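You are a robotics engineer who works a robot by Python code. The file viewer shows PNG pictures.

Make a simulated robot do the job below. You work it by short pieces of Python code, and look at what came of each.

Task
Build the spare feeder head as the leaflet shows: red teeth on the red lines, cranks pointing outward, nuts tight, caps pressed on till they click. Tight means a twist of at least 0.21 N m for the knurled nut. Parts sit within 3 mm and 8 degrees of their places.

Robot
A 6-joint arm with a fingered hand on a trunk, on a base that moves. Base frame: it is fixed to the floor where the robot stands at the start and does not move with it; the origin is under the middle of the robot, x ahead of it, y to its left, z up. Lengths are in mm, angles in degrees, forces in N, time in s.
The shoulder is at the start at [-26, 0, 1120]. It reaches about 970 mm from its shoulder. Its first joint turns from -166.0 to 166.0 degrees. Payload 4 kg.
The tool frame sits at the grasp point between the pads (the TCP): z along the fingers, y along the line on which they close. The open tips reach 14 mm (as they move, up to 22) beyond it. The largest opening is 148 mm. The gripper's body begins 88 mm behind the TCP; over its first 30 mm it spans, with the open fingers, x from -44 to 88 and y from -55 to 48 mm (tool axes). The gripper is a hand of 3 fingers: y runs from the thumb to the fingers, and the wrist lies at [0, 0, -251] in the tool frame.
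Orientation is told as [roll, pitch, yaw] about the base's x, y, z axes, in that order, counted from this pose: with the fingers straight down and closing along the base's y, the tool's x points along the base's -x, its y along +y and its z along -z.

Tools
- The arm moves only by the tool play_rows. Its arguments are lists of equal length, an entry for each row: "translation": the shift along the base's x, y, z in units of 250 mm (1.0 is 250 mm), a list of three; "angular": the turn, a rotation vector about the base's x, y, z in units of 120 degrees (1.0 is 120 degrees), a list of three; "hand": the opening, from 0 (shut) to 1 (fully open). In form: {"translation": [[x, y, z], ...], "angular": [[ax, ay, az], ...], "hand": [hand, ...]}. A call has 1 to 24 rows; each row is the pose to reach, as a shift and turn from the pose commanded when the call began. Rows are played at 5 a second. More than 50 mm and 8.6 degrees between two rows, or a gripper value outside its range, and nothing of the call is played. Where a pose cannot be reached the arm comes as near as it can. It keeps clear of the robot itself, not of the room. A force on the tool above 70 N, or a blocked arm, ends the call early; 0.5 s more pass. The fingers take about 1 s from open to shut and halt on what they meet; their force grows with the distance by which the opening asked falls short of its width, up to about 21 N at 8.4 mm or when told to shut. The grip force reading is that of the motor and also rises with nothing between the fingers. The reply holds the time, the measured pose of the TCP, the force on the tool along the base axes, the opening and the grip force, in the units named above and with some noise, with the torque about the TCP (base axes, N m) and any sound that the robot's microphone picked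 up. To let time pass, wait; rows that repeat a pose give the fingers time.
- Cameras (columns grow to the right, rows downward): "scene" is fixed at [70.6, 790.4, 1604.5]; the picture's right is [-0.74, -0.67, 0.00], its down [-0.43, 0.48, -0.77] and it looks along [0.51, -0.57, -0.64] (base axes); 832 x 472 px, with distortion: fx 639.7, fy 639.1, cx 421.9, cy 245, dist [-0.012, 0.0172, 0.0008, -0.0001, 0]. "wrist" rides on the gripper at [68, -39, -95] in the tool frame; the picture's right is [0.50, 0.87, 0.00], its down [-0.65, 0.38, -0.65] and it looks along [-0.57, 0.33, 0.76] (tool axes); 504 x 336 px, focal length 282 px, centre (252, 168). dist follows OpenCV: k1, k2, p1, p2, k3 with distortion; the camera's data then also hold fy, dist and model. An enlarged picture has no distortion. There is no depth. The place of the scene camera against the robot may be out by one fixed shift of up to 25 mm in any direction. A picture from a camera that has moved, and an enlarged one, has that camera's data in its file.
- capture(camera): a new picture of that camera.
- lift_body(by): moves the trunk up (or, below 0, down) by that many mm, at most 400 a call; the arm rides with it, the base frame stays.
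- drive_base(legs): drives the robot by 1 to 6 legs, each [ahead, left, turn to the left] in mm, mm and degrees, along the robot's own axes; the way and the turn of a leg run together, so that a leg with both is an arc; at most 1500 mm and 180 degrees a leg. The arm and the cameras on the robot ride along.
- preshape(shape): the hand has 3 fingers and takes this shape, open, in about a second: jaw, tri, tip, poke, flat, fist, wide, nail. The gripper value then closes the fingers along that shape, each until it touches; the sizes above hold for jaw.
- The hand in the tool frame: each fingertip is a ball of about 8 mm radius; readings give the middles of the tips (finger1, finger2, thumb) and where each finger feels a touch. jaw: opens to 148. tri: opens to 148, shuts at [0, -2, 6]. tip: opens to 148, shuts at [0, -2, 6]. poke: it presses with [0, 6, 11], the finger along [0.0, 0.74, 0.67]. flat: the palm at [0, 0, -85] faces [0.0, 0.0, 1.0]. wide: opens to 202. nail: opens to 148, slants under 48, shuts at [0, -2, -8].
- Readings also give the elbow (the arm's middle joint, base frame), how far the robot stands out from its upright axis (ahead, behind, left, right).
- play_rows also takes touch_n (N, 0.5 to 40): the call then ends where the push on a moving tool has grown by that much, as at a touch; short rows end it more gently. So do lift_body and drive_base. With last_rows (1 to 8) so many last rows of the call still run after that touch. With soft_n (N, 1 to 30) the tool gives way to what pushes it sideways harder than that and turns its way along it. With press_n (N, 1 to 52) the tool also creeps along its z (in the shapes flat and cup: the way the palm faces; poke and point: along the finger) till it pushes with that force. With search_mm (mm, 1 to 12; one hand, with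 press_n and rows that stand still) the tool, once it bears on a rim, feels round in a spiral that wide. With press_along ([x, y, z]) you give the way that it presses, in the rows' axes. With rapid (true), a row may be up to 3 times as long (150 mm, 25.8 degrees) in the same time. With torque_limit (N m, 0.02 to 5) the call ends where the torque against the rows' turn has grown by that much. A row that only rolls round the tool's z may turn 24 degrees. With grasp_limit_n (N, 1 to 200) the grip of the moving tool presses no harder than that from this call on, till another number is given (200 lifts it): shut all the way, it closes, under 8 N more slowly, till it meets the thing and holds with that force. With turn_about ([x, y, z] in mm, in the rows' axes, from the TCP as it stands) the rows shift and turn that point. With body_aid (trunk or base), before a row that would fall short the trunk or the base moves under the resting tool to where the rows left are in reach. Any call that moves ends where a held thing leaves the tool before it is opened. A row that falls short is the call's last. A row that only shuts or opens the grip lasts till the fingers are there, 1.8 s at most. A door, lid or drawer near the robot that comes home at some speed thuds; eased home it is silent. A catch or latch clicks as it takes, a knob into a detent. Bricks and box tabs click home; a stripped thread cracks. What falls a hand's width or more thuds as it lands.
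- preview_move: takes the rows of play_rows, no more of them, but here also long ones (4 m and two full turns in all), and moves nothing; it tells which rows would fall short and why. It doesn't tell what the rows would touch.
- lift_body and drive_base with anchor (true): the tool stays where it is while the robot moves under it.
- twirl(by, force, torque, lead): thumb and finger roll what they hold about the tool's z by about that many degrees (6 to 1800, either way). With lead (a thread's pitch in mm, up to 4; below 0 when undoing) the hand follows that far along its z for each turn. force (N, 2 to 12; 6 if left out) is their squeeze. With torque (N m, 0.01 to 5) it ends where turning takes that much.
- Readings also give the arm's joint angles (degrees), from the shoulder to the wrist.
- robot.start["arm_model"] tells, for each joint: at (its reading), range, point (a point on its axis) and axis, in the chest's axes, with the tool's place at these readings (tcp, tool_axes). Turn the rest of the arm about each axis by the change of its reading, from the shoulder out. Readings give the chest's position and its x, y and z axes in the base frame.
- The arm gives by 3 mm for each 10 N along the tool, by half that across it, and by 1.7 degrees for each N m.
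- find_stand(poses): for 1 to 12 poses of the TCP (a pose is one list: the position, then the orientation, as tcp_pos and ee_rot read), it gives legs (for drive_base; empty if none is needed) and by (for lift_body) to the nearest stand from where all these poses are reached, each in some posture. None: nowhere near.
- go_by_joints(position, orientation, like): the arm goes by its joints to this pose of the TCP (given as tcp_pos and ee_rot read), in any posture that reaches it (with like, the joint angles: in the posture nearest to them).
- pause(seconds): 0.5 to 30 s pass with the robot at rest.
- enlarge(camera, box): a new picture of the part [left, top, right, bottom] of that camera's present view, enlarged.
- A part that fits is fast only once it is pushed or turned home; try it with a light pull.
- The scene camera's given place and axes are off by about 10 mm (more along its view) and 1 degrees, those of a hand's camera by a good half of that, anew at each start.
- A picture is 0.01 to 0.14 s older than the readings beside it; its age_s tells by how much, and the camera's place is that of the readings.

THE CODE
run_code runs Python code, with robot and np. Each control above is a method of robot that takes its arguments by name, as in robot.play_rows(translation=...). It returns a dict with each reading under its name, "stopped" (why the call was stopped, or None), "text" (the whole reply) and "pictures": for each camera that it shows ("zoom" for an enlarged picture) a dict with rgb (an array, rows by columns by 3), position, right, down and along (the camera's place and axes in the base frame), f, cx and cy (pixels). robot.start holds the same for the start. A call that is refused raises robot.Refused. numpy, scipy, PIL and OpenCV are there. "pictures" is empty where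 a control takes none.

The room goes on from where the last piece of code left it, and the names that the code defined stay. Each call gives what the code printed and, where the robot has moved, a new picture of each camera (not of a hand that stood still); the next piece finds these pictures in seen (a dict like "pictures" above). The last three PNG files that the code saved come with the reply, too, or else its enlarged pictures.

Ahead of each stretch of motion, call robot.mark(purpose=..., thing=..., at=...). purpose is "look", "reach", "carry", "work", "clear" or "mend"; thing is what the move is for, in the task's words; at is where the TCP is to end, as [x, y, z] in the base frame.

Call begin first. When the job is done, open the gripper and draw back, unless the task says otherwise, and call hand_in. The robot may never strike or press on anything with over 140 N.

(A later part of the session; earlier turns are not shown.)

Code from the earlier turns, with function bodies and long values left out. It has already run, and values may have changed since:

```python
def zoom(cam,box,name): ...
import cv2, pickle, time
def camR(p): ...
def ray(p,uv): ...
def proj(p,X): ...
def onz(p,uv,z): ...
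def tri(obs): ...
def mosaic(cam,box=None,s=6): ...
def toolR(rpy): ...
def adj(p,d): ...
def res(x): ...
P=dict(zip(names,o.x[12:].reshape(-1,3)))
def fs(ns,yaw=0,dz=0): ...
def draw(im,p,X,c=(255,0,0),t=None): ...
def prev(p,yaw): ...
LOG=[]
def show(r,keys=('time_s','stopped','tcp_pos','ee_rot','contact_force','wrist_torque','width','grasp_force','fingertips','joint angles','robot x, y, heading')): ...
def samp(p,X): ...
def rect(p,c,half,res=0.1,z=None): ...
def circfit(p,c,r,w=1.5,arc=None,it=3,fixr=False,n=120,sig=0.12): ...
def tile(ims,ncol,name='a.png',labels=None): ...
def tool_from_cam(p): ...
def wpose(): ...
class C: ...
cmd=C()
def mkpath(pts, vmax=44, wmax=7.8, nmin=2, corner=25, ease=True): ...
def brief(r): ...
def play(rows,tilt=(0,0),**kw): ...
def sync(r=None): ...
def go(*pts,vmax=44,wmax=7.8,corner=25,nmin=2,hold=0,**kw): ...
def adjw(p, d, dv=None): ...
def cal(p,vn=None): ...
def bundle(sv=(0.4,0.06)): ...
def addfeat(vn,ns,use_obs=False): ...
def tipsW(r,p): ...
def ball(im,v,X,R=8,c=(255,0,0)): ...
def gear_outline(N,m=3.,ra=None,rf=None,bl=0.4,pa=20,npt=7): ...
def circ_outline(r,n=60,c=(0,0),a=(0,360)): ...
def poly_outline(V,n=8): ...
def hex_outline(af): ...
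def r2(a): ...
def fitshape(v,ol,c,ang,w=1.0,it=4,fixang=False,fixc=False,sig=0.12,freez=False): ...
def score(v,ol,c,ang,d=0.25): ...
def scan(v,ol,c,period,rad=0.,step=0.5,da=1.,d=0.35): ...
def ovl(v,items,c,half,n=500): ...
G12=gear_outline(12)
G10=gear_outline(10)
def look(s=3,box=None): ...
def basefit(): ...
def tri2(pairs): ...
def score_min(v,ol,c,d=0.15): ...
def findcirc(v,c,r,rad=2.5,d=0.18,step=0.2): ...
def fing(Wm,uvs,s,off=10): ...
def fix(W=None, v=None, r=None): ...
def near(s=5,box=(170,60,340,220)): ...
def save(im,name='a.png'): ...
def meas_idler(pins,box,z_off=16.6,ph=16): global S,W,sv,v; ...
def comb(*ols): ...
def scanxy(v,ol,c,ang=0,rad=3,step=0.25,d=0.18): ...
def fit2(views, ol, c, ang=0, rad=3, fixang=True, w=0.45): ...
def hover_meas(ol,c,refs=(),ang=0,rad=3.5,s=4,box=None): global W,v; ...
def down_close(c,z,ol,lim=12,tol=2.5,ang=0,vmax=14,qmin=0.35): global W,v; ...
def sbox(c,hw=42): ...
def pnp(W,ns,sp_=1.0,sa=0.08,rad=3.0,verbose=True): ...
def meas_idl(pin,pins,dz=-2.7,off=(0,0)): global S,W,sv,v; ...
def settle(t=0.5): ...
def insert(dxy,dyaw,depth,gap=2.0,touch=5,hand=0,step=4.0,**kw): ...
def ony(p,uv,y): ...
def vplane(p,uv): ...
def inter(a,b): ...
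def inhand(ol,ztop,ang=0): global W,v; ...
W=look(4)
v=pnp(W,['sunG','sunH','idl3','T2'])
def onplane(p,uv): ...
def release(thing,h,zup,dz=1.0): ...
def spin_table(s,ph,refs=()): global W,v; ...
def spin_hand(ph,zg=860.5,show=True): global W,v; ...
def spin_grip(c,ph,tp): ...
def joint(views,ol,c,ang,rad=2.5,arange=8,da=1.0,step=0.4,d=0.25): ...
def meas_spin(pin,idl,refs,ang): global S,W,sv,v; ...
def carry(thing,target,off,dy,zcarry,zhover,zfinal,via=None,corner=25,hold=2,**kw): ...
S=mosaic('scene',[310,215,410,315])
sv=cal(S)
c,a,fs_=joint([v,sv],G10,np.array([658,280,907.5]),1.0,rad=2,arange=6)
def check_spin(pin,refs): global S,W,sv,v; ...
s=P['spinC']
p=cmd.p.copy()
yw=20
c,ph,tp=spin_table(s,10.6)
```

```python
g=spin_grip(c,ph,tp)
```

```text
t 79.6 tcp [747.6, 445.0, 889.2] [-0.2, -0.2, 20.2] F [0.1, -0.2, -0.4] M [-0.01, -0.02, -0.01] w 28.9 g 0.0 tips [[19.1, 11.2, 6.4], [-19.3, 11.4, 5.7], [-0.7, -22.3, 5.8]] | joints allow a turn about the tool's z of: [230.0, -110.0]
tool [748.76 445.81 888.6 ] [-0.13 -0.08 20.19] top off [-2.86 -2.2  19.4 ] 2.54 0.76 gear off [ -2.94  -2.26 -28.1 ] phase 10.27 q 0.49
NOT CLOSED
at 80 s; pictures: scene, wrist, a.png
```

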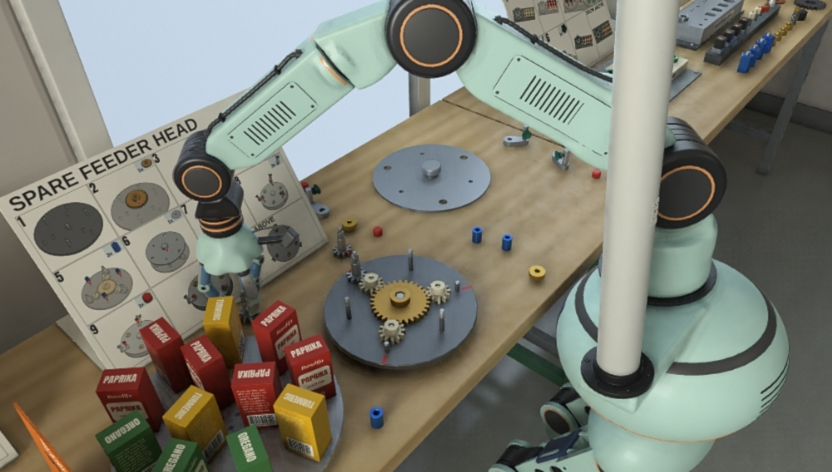

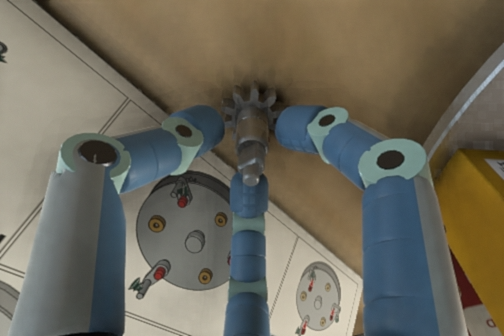

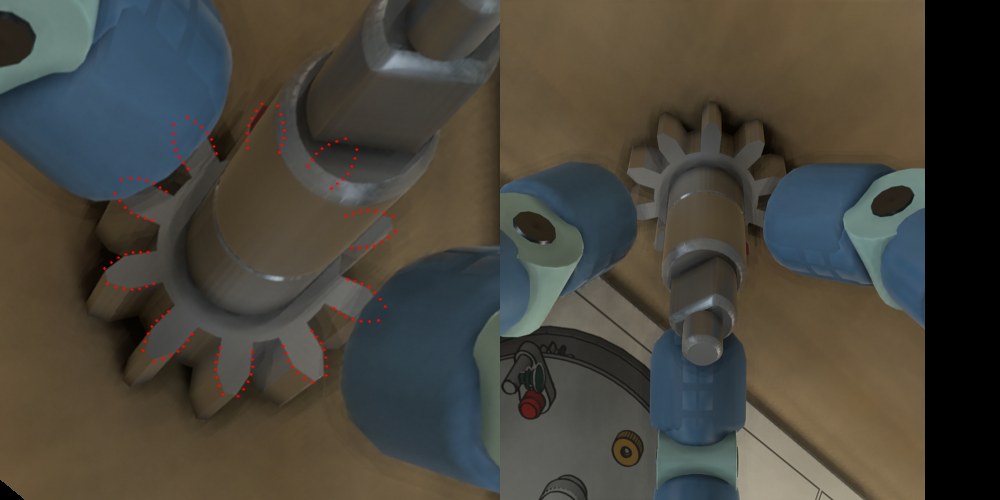

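```python
p=cmd.p+[-2.3,-1.8,-0.5]
r=play([(*p,cmd.yaw,cmd.hand),(*p,cmd.yaw,0.0),(*p,cmd.yaw,0.0)],grasp_limit_n=7)
g=spin_hand(10.3)
```

```text
t 81.5 tcp [743.7, 444.1, 888.4] [-0.2, -0.2, 20.2] F [-0.1, 0.0, 0.3] M [0.04, -0.02, 0.01] w 12.4 g 6.1 tips [[11.5, 6.3, 6.2], [-12.8, 7.7, 5.2], [0.2, -14.8, 7.0]] | mean force: [-0.2, -0.2, 0.29] ; touch: [[5.8, 2.8, 6.1], [-8.7, 4.4, 5.9], [-1.1, -8.2, 5.8]] ; joints allow a turn about the tool's z of: [230.0, -110.0]
tool [745.26 444.46 888.99] [-0.12 -0.15 20.19] top off [ 1.57  0.77 19.01] 2.57 0.84 gear off [  1.27   0.13 -28.49] phase 8.49 q 0.31
at 81 s; pictures: scene, wrist, a.png
```

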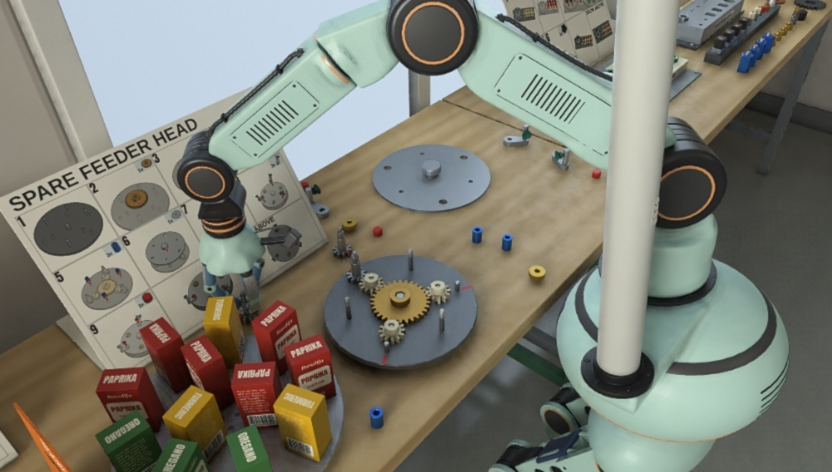

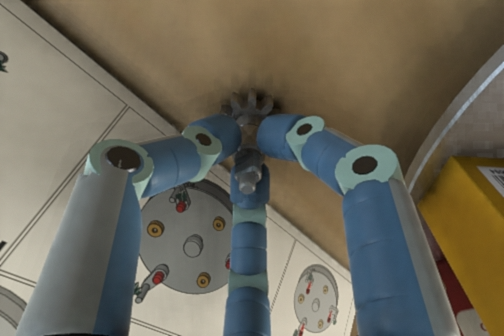

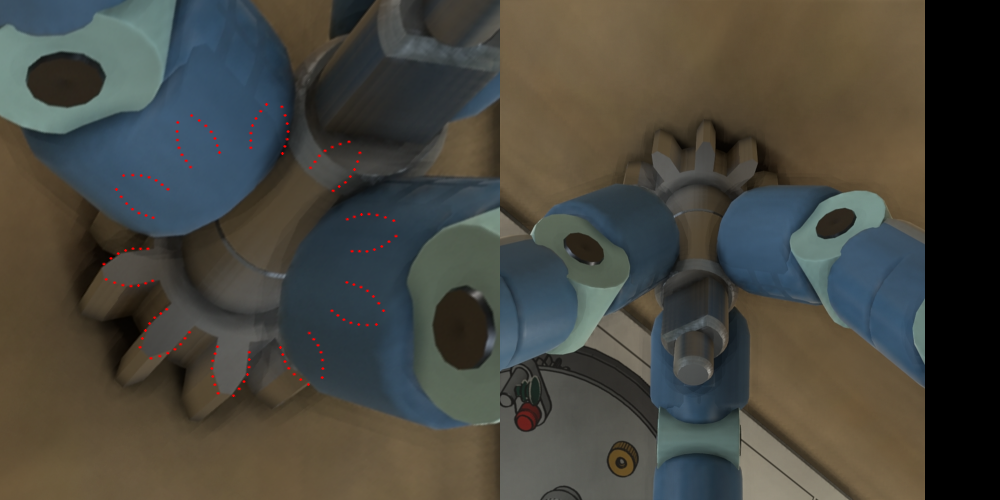

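```python
def meas_spin(pin,idl,refs,ang,dz=20.5):
    global W,S,v,sv
    W=look(4); v=pnp(W,refs); tp=tool_from_cam(W)[0]+v['d'][:3]; S=mosaic('scene',sbox(tp-[0,0,15],52)); sv=cal(S)
    t_=findcirc(v,np.array([tp[0],tp[1],tp[2]+dz]),2.6,4)
    # walk along the wrist ray for the best match in the scene view
    zs=np.arange(-4,4.01,0.2)+t_[0][2]; ol=circ_outline(2.6,40); sc=[score_min(sv,ol,onz(v,proj(v,t_[0]),z),0.2) for z in zs]
    ts=findcirc(sv,onz(v,proj(v,t_[0]),zs[int(np.argmax(sc))]),2.6,0.6); T,e=tri2([(v,t_[0]),(sv,ts[0])]); print('top',T,np.round(e,2),np.round(t_[1:],2),np.round(ts[1:],2),'tool',tp)
    c,a,fs_=joint([v,sv],G10,T-[0,0,47.5],ang,rad=2.8); print('joint',c,a); [print('  ',f[:3]) for f in fs_]
    ip=[]; ims=[ovl(vv,[(G10,f[0],f[1])],f[0],22,420) for vv,f in zip((v,sv),fs_)]
    for vv in (v,sv):
        c2,a2=scan(vv,G12,np.array([*P[idl][:2],885.9]),(11,21),0.4,0.4,0.5); f_=fitshape(vv,G12,c2,a2,w=0.5); ip.append(((f_[0]-P[idl])[:2],round(f_[1],2),round(f_[2],2))); ims.append(ovl(vv,[(G12,f_[0],f_[1])],f_[0],24,420))
    X=0.5*(fs_[0][0]+fs_[1][0]); Bm=X+(X-T)*10/47.5
    print('idler',ip); tile(ims,2); print('need',P[pin][:2]-Bm[:2],'depth',X[2]-885.9,'lean',(T-X)[:2]); return X
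fix(W)
r=carry('second spindle gear',P['P3'],g[0]-g[2],39.5,976,937.5,914,via=[(680,380,976,35,0)],corner=18,grasp_limit_n=13)
X=meas_spin('P3','I3',['sunG','sunH','idl3','idl2','T2','spC'],121.0-108,dz=20)
```

```text
t 84.2 tcp [508.1, 363.3, 935.6] [-0.2, -0.5, 59.3] F [0.4, 1.0, -1.1] M [-0.01, 0.0, 0.02] w 11.7 g 13.2 tips [[10.0, 5.9, 4.6], [-12.6, 8.0, 5.9], [0.8, -12.8, 5.9]] | mean force: [-0.19, -0.09, -0.68] ; touch: [[6.1, 2.7, 4.5], [-7.7, 4.1, 5.1], [-1.4, -7.6, 5.5]] ; joints allow a turn about the tool's z of: [250.0, -90.0]
pnp ['idl3', 'T2', 'spC'] [ 1.13 -2.74 -0.4   0.07  0.07  0.06] res [0.29 0.08 0.03]
top [511.98 363.86 955.78] [0.09 0.09] [2.6 0.9] [2.61 0.86] tool [510.96 362.29 936.1 ]
joint [510.78 363.46 908.28] 13.0
   (array([510.97, 363.49, 908.28]), np.float64(12.641913489252792), np.float64(0.34285714285714286))
   (array([510.85, 363.67, 908.28]), np.float64(13.423421311450985), np.float64(0.4))
idler [(array([-0.36,  0.19]), np.float64(15.4), np.float64(0.83)), (array([-0.08,  0.28]), np.float64(16.0), np.float64(0.32))]
need [ 1.28 -0.02] depth 22.375958789467518 lean [1.07 0.28]
at 84 s; pictures: scene, wrist, a.png
```

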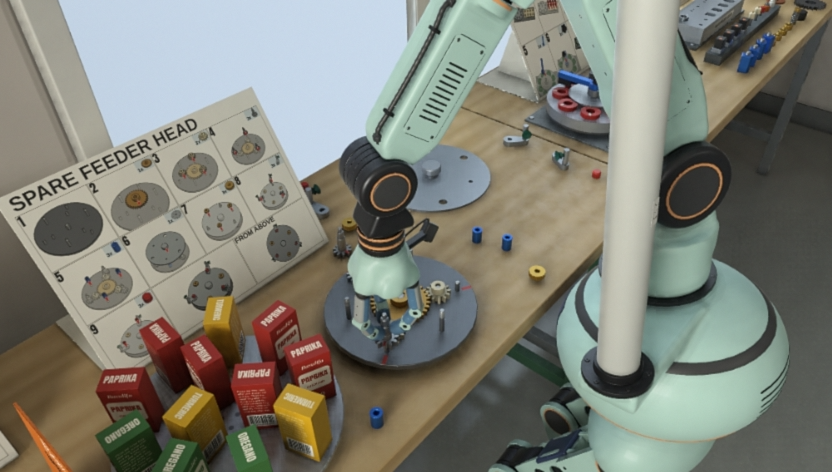

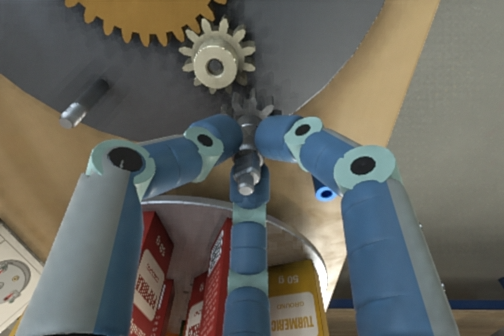

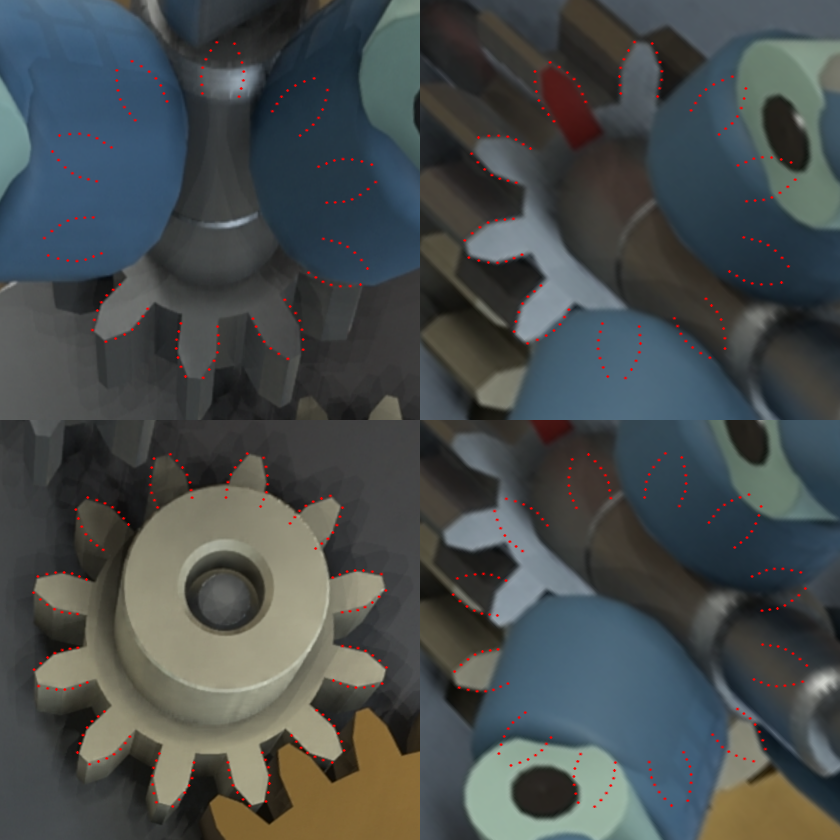

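```python
r=insert((1.0,0),0.5,26.5,gap=3.2)
check_spin('P3',['idl3','T2','spC'])
```

```text
t 85.7 tcp [510.9, 360.9, 933.8] [-0.2, -0.4, 59.9] F [-0.1, -0.4, 2.0] M [0.0, 0.01, 0.01] w 12.1 g 13.0 tips [[10.0, 5.9, 4.6], [-11.5, 6.7, 4.5], [-0.7, -12.8, 4.5]] | touch: [[5.7, 3.3, 5.6], [-8.7, 4.2, 5.4], [-1.2, -8.4, 4.8]] ; joints allow a turn about the tool's z of: [250.0, -90.0] ; stopped in row 5: the force on the tool changed by as much as was asked; the commanded pose now lies on the row's line, as far along as the tool got
went down 1.8
pnp ['idl3', 'T2'] [ 1.29 -2.27 -0.4  -0.03 -0.05  0.12] res [0.09 0.07]
top (np.float64(2.6451528147159484), np.float64(0.5)) (np.float64(2.5410354932987453), np.float64(0.4)) [511.14 364.93 934.07] [np.float64(0.7023074411439734), np.float64(0.7023074411438299)] off [-0.83  1.42  0.67]
at 86 s; pictures: scene, wrist, a.png
```

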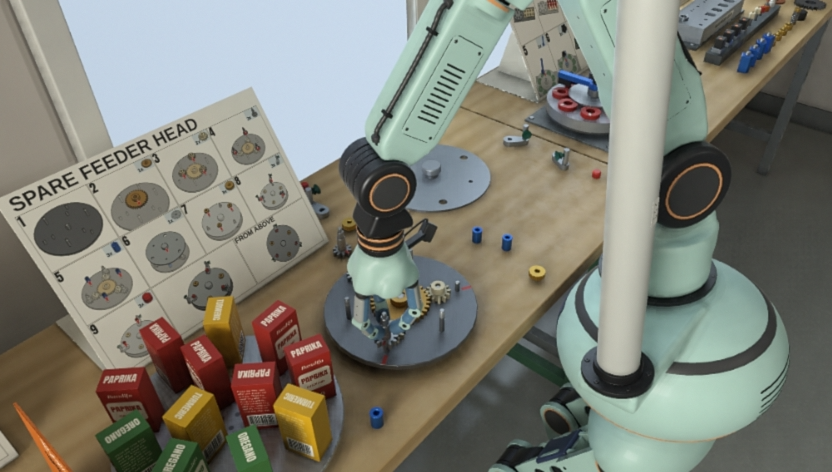

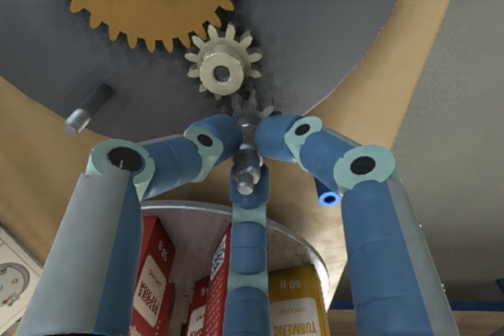

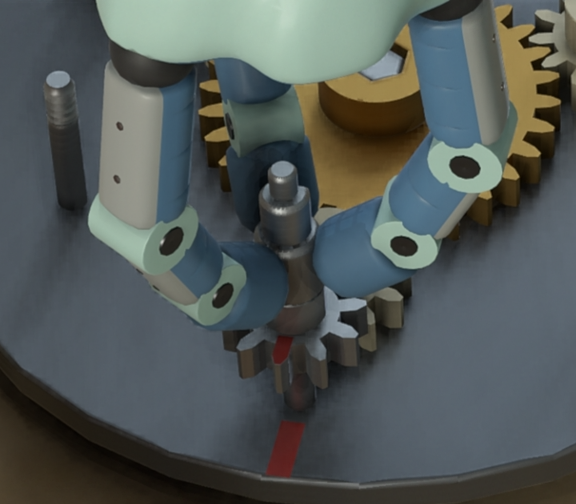

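```python
X=meas_spin('P3','I3',['idl3','T2','spC'],13.0,dz=20)
for q in LOG[-2:]: print(q['joint angles'],q['chest position'])
```

```text
pnp ['idl3', 'T2'] [ 1.29 -2.28 -0.39 -0.03 -0.05  0.13] res [0.09 0.07]
top [515.59 360.73 952.31] [0.04 0.04] [2.68 0.78] [2.59 0.89] tool [514.32 360.39 932.11]
joint [514.39 361.53 904.81] 13.0
   (array([514.49, 361.29, 904.81]), np.float64(12.94501913316576), np.float64(0.3357142857142857))
   (array([514.22, 361.45, 904.81]), np.float64(13.242466003163418), np.float64(0.36428571428571427))
idler [(array([-0.04,  0.07]), np.float64(15.57), np.float64(0.8)), (array([0.06, 0.67]), np.float64(17.02), np.float64(0.37))]
need [-2.13  2.01] depth 18.913480773619085 lean [ 1.24 -0.64]
[-58.2, 17.2, 0.0, 125.1, -12.4, 33.8, -81.2] [261.8, 32.5, 1123.6]
[-57.6, 17.6, 0.0, 125.1, -12.5, 33.3, -82.2] [261.8, 32.4, 1123.6]
at 86 s; pictures: a.png
```

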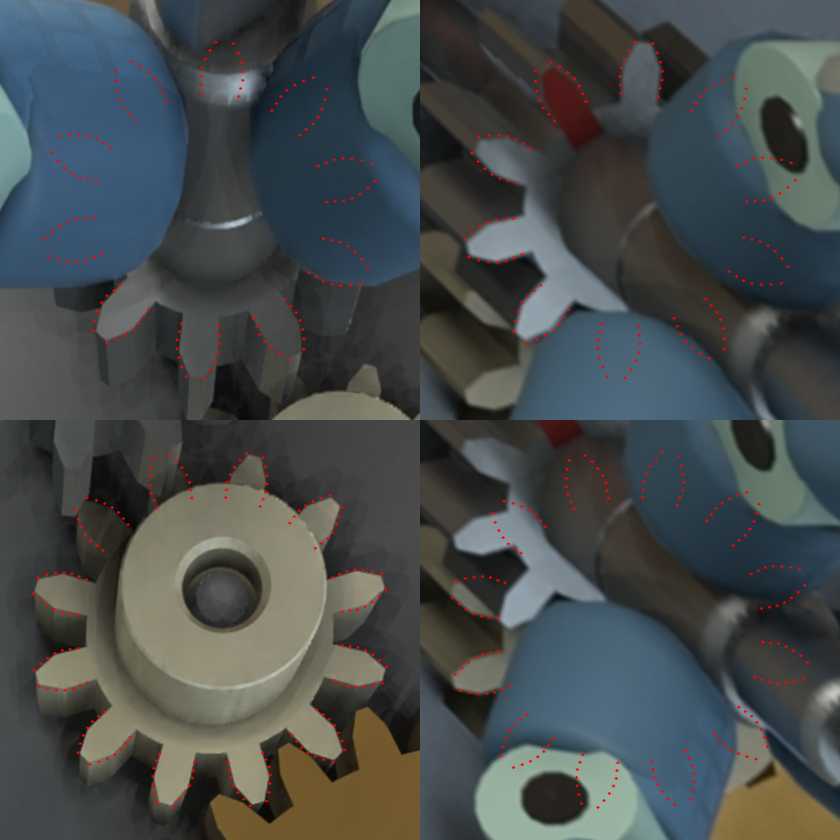

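```python
robot.mark(purpose='mend',thing='second spindle gear',at=[511,363,914])
p=cmd.p.copy(); d=np.array([-1.7,1.6,0])
r=play([(*(p+d*f),cmd.yaw,0) for f in (0.5,1,1,1,1,1)],press_n=2.5)
X=meas_spin('P3','I3',['idl3','T2','spC'],13.0,dz=20)
```

```text
t 87.1 tcp [509.8, 364.1, 930.3] [-0.1, -0.3, 59.9] F [-1.1, -0.5, -0.5] M [-0.03, 0.05, 0.01] w 12.1 g 13.1 tips [[10.0, 5.9, 4.6], [-13.3, 6.9, 4.6], [-0.7, -12.8, 4.5]] | mean force: [-0.07, 0.41, -0.7] ; touch: [[5.6, 2.2, 4.0], [-9.5, 4.2, 6.0], [-1.1, -8.2, 5.4]] ; joints allow a turn about the tool's z of: [250.0, -90.0]
pnp ['idl3', 'T2'] [ 0.53 -2.47 -0.64 -0.03 -0.03  0.07] res [0.06 0.05]
top [513.96 362.79 949.72] [0.03 0.03] [2.66 0.77] [2.59 0.87] tool [512.45 362.16 929.63]
joint [512.36 363.19 902.22] 13.0
   (array([512.49, 363.05, 902.22]), np.float64(13.0188966652203), np.float64(0.3))
   (array([512.5 , 363.19, 902.22]), np.float64(12.799037947384518), np.float64(0.3357142857142857))
idler [(array([-0.03,  0.04]), np.float64(15.58), np.float64(0.79)), (array([-0.63,  0.23]), np.float64(15.89), np.float64(0.33))]
need [-0.22  0.32] depth 16.31604579756322 lean [ 1.47 -0.33]
at 87 s; pictures: scene, wrist, a.png
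```

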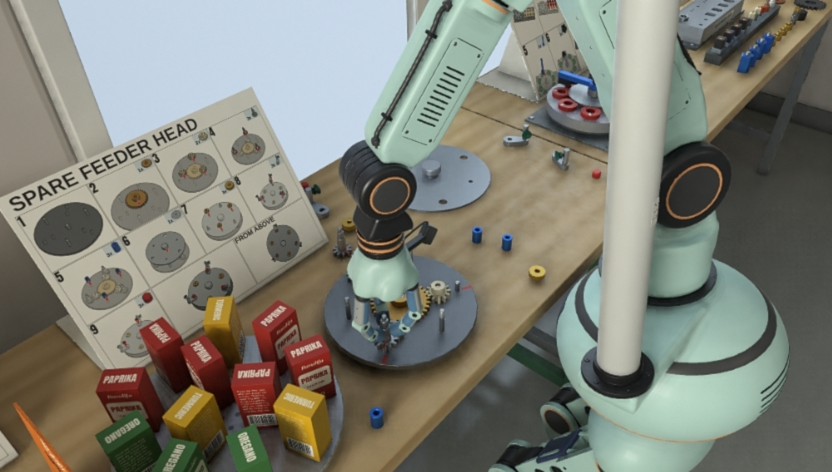

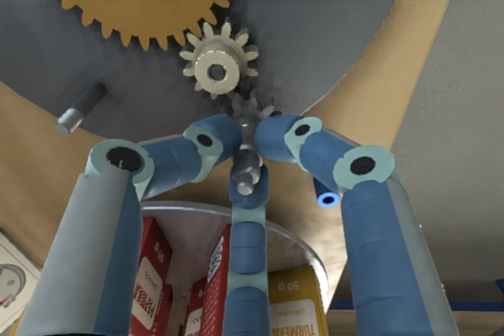

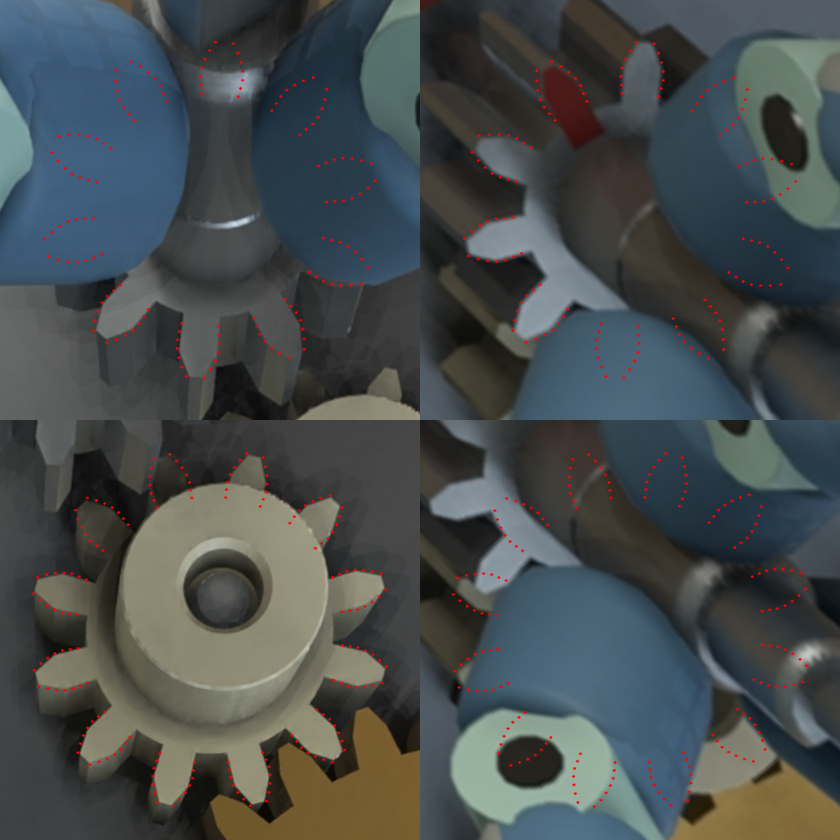

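```python
robot.mark(purpose='carry',thing='second spindle gear',at=[511,363,914])
p=cmd.p.copy()
r=play([(p[0]-0.4,p[1]+0.2,p[2]-d,cmd.yaw,0) for d in (3,7,11,15,18,20)],touch_n=5)
check_spin('P3',['idl3','T2','spC'])
```

```text
t 88.9 tcp [508.6, 364.4, 913.5] [-0.1, -0.3, 60.0] F [-2.0, 1.1, 0.3] M [0.01, 0.01, 0.02] w 13.1 g 12.6 tips [[10.0, 5.9, 4.6], [-13.3, 6.9, 4.6], [-0.7, -12.8, 4.5]] | touch: [[6.2, 2.9, 5.2], [-8.8, 4.5, 4.5], [-1.9, -8.1, 5.3]] ; joints allow a turn about the tool's z of: [250.0, -90.0] ; stopped in row 6: the force on the tool changed by as much as was asked; the commanded pose now lies on the row's line, as far along as the tool got
pnp [] [ 0.  0. -0.  0.  0.  0.] res None
top (np.float64(2.526946947274669), np.float64(0.55)) (np.float64(2.61255901964486), np.float64(0.8583333333333333)) [511.47 362.6  932.94] [np.float64(1.2681364328600735), np.float64(1.2681364328597973)] off [-0.49 -0.91 -0.46]
at 89 s; pictures: scene, wrist, a.png
```

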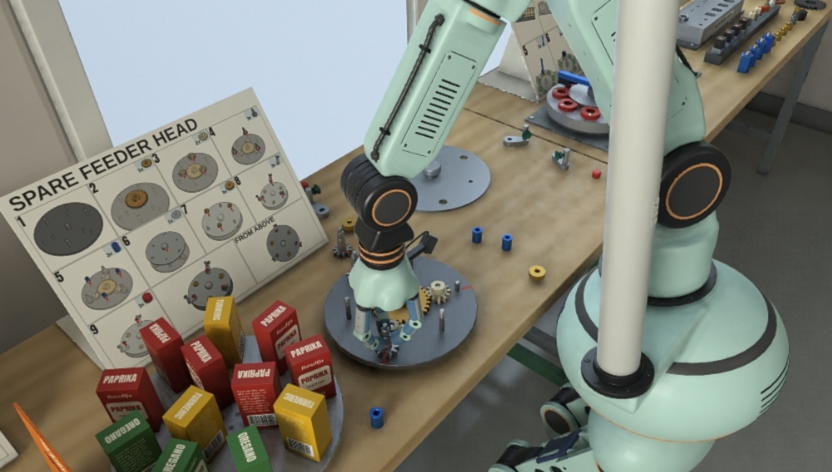

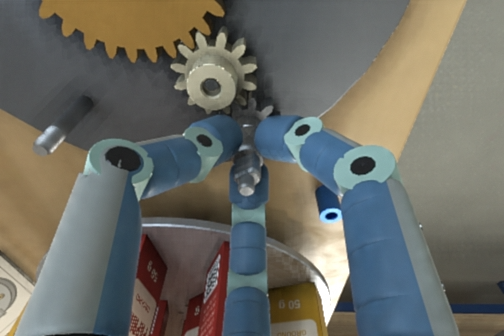

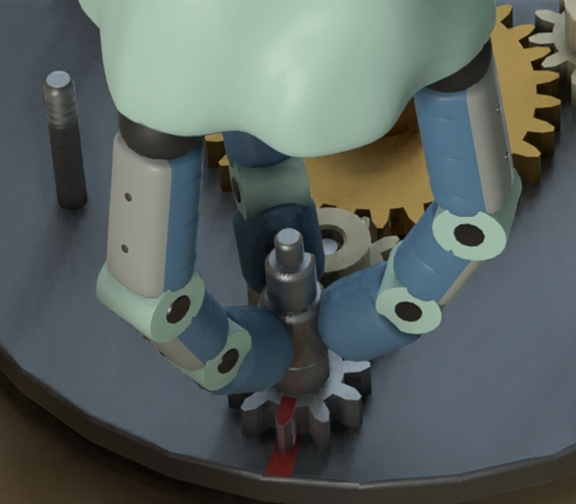

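```python
release('second spindle gear',0.19,962)
s=P['spinB']; robot.mark(purpose='reach',thing='third spindle gear',at=[s[0],s[1],888])
p=cmd.p.copy(); yw=0
r=go((p[0],p[1],968,cmd.yaw,0.19),(s[0]-0.5,s[1]+1.5,966,yw,0.19),(s[0]-0.5,s[1]+1.5,930,yw,0.19),corner=14,hold=1)
c,ph,tp=spin_table(s,1.0); save(cv2.resize(W['rgb'],None,fx=0.5,fy=0.5))
```

```text
t 89.9 tcp [510.3, 362.3, 914.0] [-0.2, -0.3, 60.0] F [-0.1, -0.4, 0.4] M [-0.02, 0.03, 0.02] w 29.7 g 0.0 tips [[19.4, 10.8, 6.4], [-19.0, 10.5, 5.9], [-0.2, -22.1, 6.3]] | mean force: [-0.73, 0.81, 0.27] ; joints allow a turn about the tool's z of: [250.0, -90.0]
t 92.7 tcp [743.7, 238.0, 930.5] [-0.1, 0.0, 0.2] F [0.1, 0.1, 0.1] M [0.01, -0.01, -0.01] w 29.7 g 0.1 tips [[19.4, 10.8, 6.4], [-19.6, 12.0, 5.9], [-0.2, -22.1, 6.3]] | joints allow a turn about the tool's z of: [230.0, -110.0]
gear (array([746.37, 238.72, 860.5 ]), np.float64(0.9252814905609288), np.float64(0.6928571428571428), np.float64(-0.17217495919849773)) tool [744.98 239.7  930.27] [743.7, 238.0, 930.5]
top (array([746.66, 238.68, 908.  ]), np.float64(2.662801143253036), np.float64(0.6166666666666667))
at 93 s; pictures: scene, wrist, a.png
```

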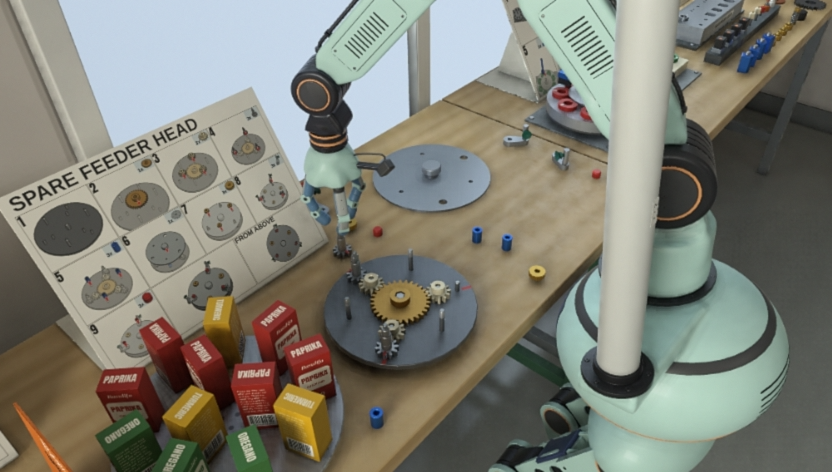

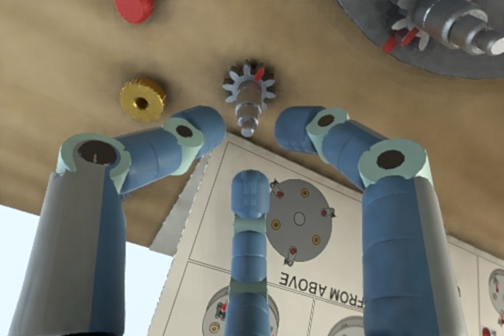

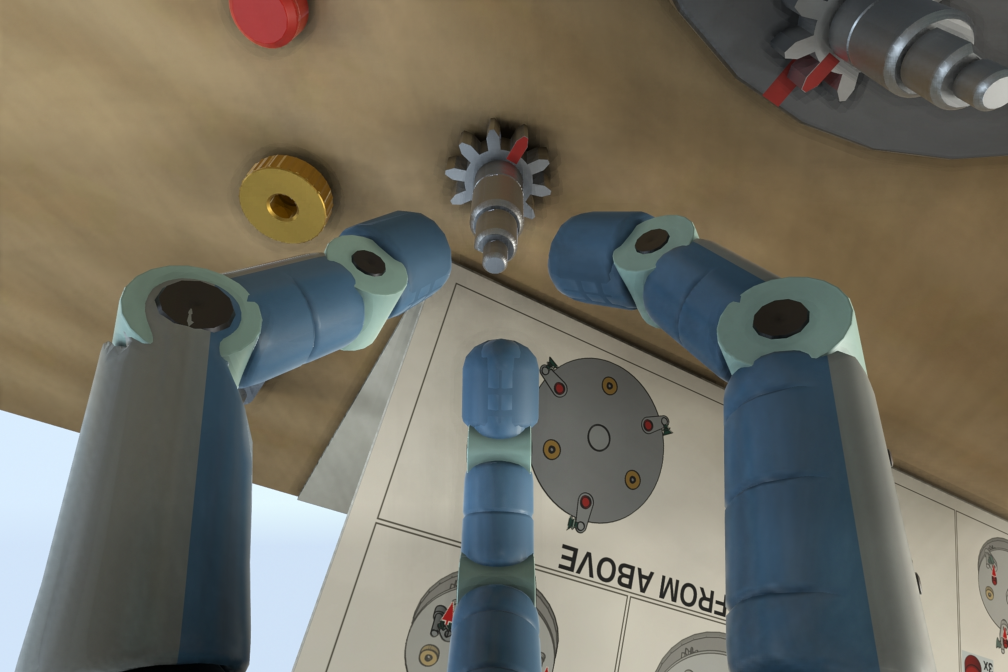

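```python
def spin_grip(c,ph,tp):
    cmd.p=tp.copy()
    r=go((c[0],c[1],888,cmd.yaw,cmd.hand),vmax=22,hold=1)
    g=spin_hand(ph); d=(g[3][0]-g[2])[:2]
    if g[3][2]>0.5 and np.linalg.norm(d)<4.5:
        if np.linalg.norm(d)>2.3:
            p=cmd.p+[*(0.6*d),0]; r=play([(*p,cmd.yaw,cmd.hand),(*p,cmd.yaw,0.0)],grasp_limit_n=7)
        else: r=play([(*cmd.p,cmd.yaw,0.0)],grasp_limit_n=7)
        return spin_hand(ph)
    print('NOT CLOSED')
g=spin_grip(c,ph,tp)
```

```text
t 93.8 tcp [745.8, 237.6, 887.8] [-0.1, -0.1, 0.3] F [-0.6, 0.3, -0.2] M [0.0, 0.02, -0.01] w 29.7 g 0.1 tips [[19.4, 10.8, 6.4], [-19.6, 12.0, 5.9], [-0.2, -22.1, 6.3]] | joints allow a turn about the tool's z of: [230.0, -110.0]
tool [745.96 238.18 886.85] [-0.06 -0.07  0.24] top off [-0.76 -0.32 21.15] 2.56 0.86 gear off [ -0.77  -0.28 -26.35] phase 0.91 q 0.39
t 95.3 tcp [745.9, 237.7, 887.8] [0.0, -0.1, 0.3] F [0.0, 0.2, -0.1] M [0.02, 0.04, -0.03] w 15.0 g 6.5 tips [[12.1, 7.4, 5.3], [-11.9, 7.0, 5.5], [1.0, -13.4, 5.0]] | mean force: [-0.1, 0.05, 0.17] ; touch: [[6.7, 4.1, 5.0], [-7.0, 4.0, 5.3], [0.0, -7.5, 5.0]] ; joints allow a turn about the tool's z of: [230.0, -110.0]
tool [746.02 238.19 886.79] [-0.05 -0.11  0.24] top off [-0.52 -0.45 21.21] 2.58 0.82 gear off [ -0.54  -0.39 -26.29] phase 2.0 q 0.32
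at 95 s; pictures: scene, wrist, a.png
```

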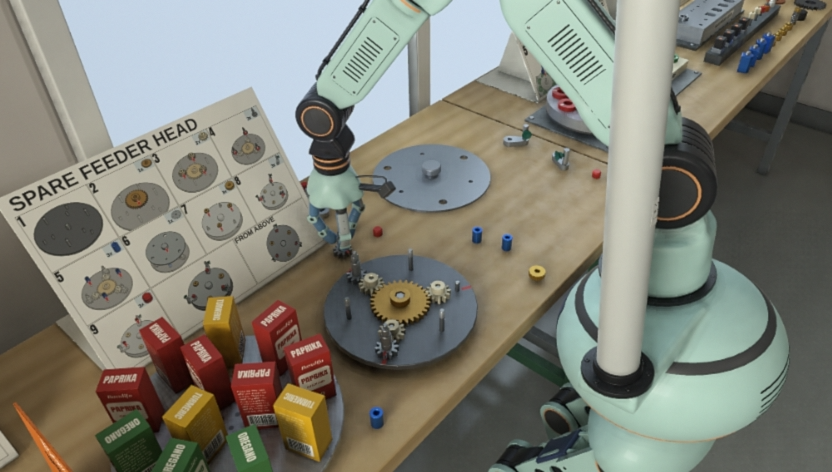

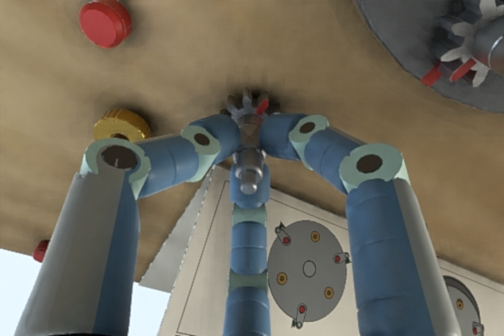

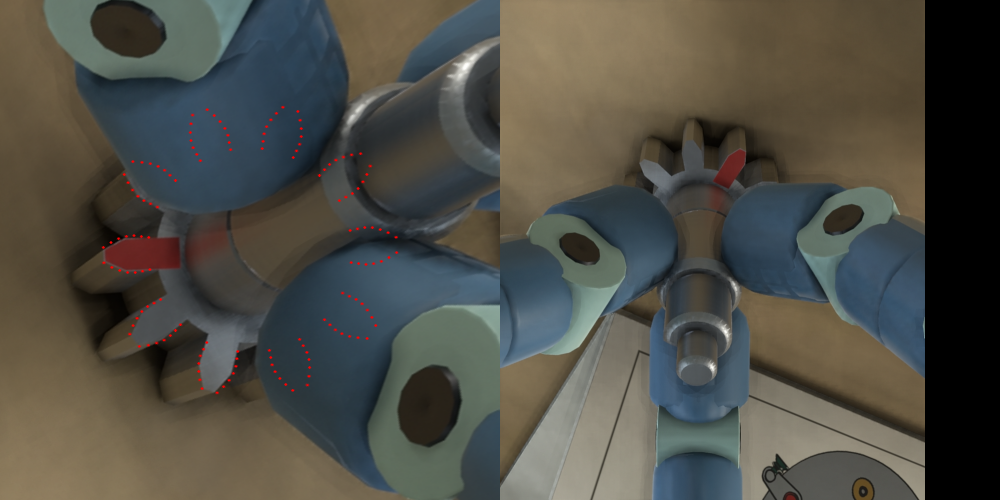

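```python
fix(W); p=cmd.p.copy(); yw=cmd.yaw+59.3; t=P['P1'][:2]+[-0.8,1.5]
robot.mark(purpose='carry',thing='third spindle gear',at=[float(t[0]),float(t[1]),913])
r=go((p[0],p[1],970,cmd.yaw+8,0),(t[0]+148,t[1],970,yw,0),corner=25,grasp_limit_n=13)
r=robot.drive_base(legs=[[-148,0,0]]); brief(r); print(r['robot x, y, heading']); fix()
r=go((t[0],t[1],936.5,yw,0),vmax=22,hold=2)
X=meas_spin('P1','I1',['sunG','sunH','idl1','idl2','T3','T2'],241-216,dz=20.5)
```

```text
t 97.7 tcp [661.7, 196.8, 971.5] [0.2, -0.2, 59.3] F [0.3, -0.6, -1.3] M [0.01, -0.02, 0.02] w 14.6 g 13.5 tips [[10.6, 7.5, 4.6], [-11.4, 6.2, 5.1], [0.5, -12.4, 4.6]] | touch: [[7.2, 4.0, 5.0], [-7.7, 4.0, 4.5], [0.7, -8.0, 5.1]] ; joints allow a turn about the tool's z of: [290.0, -50.0]
t 99.4 tcp [512.2, 197.8, 971.6] [-0.3, -0.3, 59.3] F [-1.1, 0.0, -1.5] M [0.01, -0.06, -0.01] w 14.5 g 13.2 tips [[10.6, 7.5, 4.6], [-12.5, 6.6, 4.7], [0.5, -12.4, 4.6]] | touch: [[6.9, 4.6, 4.5], [-6.7, 3.6, 5.1], [0.1, -8.2, 5.6]]
[171.1, 31.9, 0.2]
t 100.7 tcp [513.7, 199.1, 937.3] [-0.3, -0.3, 59.3] F [0.6, -0.9, -1.7] M [-0.02, 0.0, -0.01] w 14.5 g 12.8 tips [[10.6, 7.5, 4.6], [-12.5, 6.6, 4.7], [0.5, -12.4, 4.6]] | mean force: [0.13, 0.26, -1.04] ; touch: [[7.3, 4.1, 4.9], [-6.9, 4.8, 5.5], [0.5, -7.7, 4.9]] ; joints allow a turn about the tool's z of: [290.0, -50.0]
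pnp ['sunH', 'idl2', 'T3', 'T2'] [ 1.53 -1.29 -0.81 -0.03 -0.11  0.06] res [0.82 0.49 0.11 0.09]
top [514.83 197.51 957.74] [0.04 0.04] [2.63 0.92] [2.64 0.91] tool [515.   197.06 937.13]
joint [514.83 197.51 910.24] 24.0
   (array([515.06, 197.07, 910.24]), np.float64(24.582913493533077), np.float64(0.35))
   (array([514.76, 197.71, 910.24]), np.float64(23.617473586904026), np.float64(0.37857142857142856))
idler [(array([-0.42,  0.61]), np.float64(18.12), np.float64(0.4)), (array([ 0.23, -0.25]), np.float64(16.42), np.float64(0.57))]
need [ 0.   -0.48] depth 24.33753404013578 lean [-0.08  0.12]
at 101 s; pictures: scene, wrist, a.png
```

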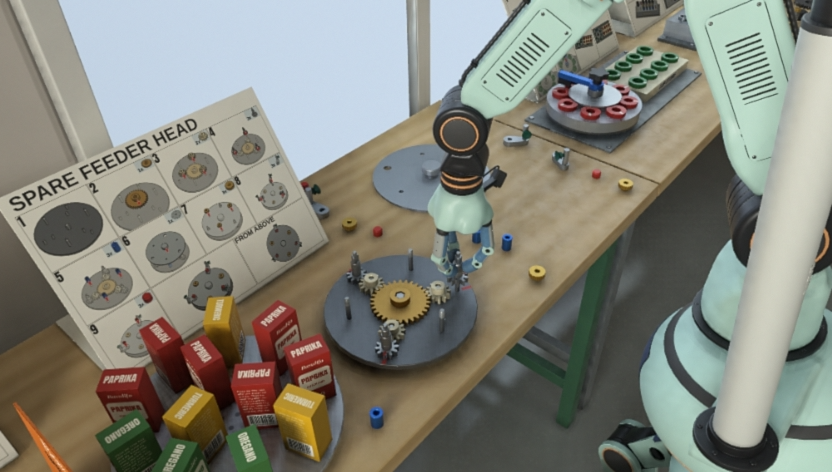

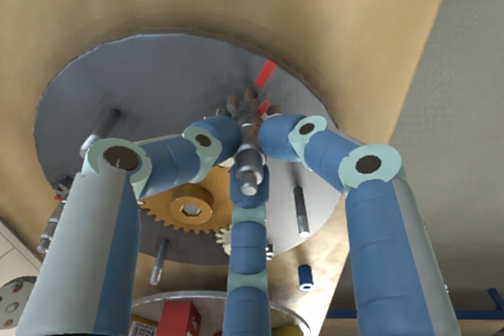

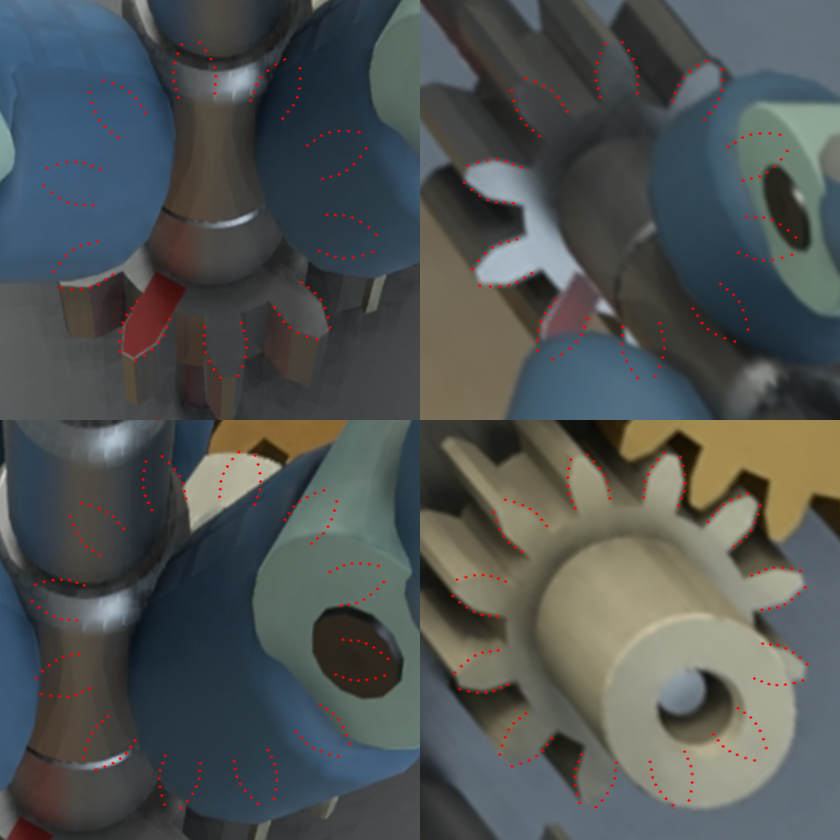

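```python
r=insert((0,-0.3),0.5,28.5,gap=5.0)
check_spin('P1',['sunG','sunH','T3','T2','T1'])
```

```text
t 103.2 tcp [512.8, 196.2, 912.2] [-0.2, -0.3, 59.8] F [-0.3, -0.1, 0.8] M [0.01, -0.01, 0.0] w 14.6 g 12.6 tips [[11.0, 6.0, 4.8], [-11.1, 6.1, 4.3], [0.5, -12.4, 4.6]] | touch: [[7.8, 4.3, 4.6], [-6.7, 3.8, 4.8], [0.6, -8.6, 5.0]] ; joints allow a turn about the tool's z of: [290.0, -50.0] ; stopped in row 9: the force on the tool changed by as much as was asked; the commanded pose now lies on the row's line, as far along as the tool got
went down 25.1
pnp ['sunH', 'T3', 'T2', 'T1'] [-0.06 -1.37 -0.45  0.06 -0.03  0.  ] res [0.99 0.07 0.04 0.02]
top (np.float64(2.629042422878801), np.float64(0.9)) (np.float64(2.6218640259988066), np.float64(0.9416666666666667)) [514.63 197.08 933.81] [np.float64(0.07931366021807675), np.float64(0.07931366021804419)] off [-0.3   0.2   0.41]
at 103 s; pictures: scene, wrist, a.png
```

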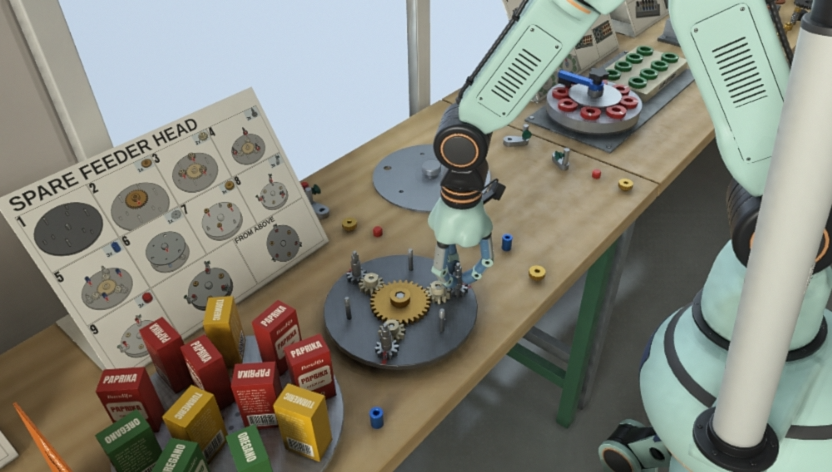

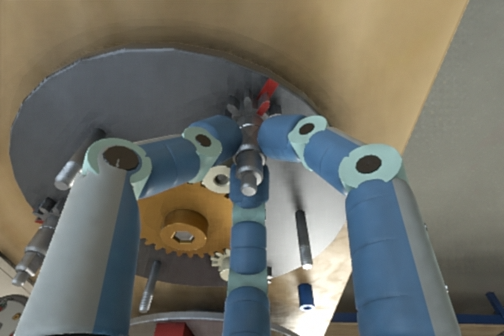

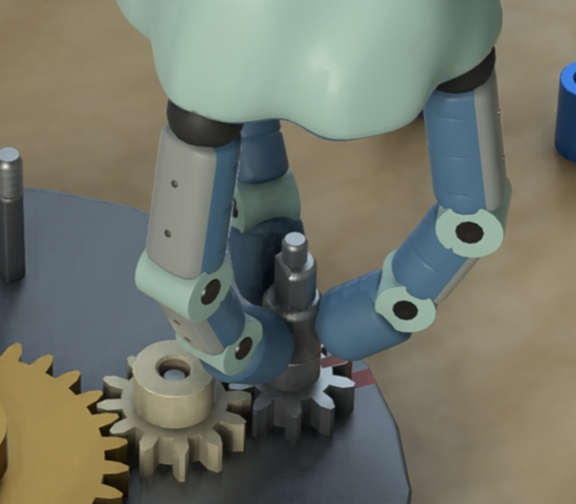

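```python
SPT=comb(circ_outline(8.85,60),circ_outline(5.25,40))
release('third spindle gear',0.20,960)
s=P['spB']; robot.mark(purpose='reach',thing='first spacer',at=[s[0],s[1],876])
p=cmd.p.copy(); yw=50
r=go((p[0],p[1],964,cmd.yaw,0.20),(s[0],s[1],950,yw,0.20),(s[0],s[1],899,yw,0.20),corner=14,hold=1)
c,q,tp=hover_meas(SPT,s,['spA']); save(ovl(v,[(SPT,c,0)],c,14,400))
```

```text
t 104.2 tcp [512.7, 196.2, 912.2] [-0.2, -0.3, 59.8] F [-0.4, -0.1, 0.3] M [-0.02, -0.02, 0.03] w 28.6 g 0.1 tips [[18.2, 11.5, 5.7], [-18.9, 11.1, 5.8], [0.7, -22.6, 5.8]] | mean force: [0.02, -0.02, 0.16] ; joints allow a turn about the tool's z of: [290.0, -50.0]
t 106.1 tcp [585.3, 55.9, 900.4] [-0.1, -0.3, 50.4] F [0.0, 0.2, 0.2] M [0.01, 0.01, 0.01] w 28.8 g 0.0 tips [[20.1, 11.0, 5.7], [-18.9, 11.1, 5.8], [0.7, -22.6, 5.8]] | joints allow a turn about the tool's z of: [310.0, -30.0]
pnp ['spA'] [ 0.08 -1.22 -0.45 -0.01 -0.    0.  ] res [0.]
seen at [585.43  52.72 876.18] q 0.7 map [585.67  52.58 876.18] tool [586.13  55.53 898.41] reading [585.3, 55.9, 900.4]
at 106 s; pictures: scene, wrist, a.png
```

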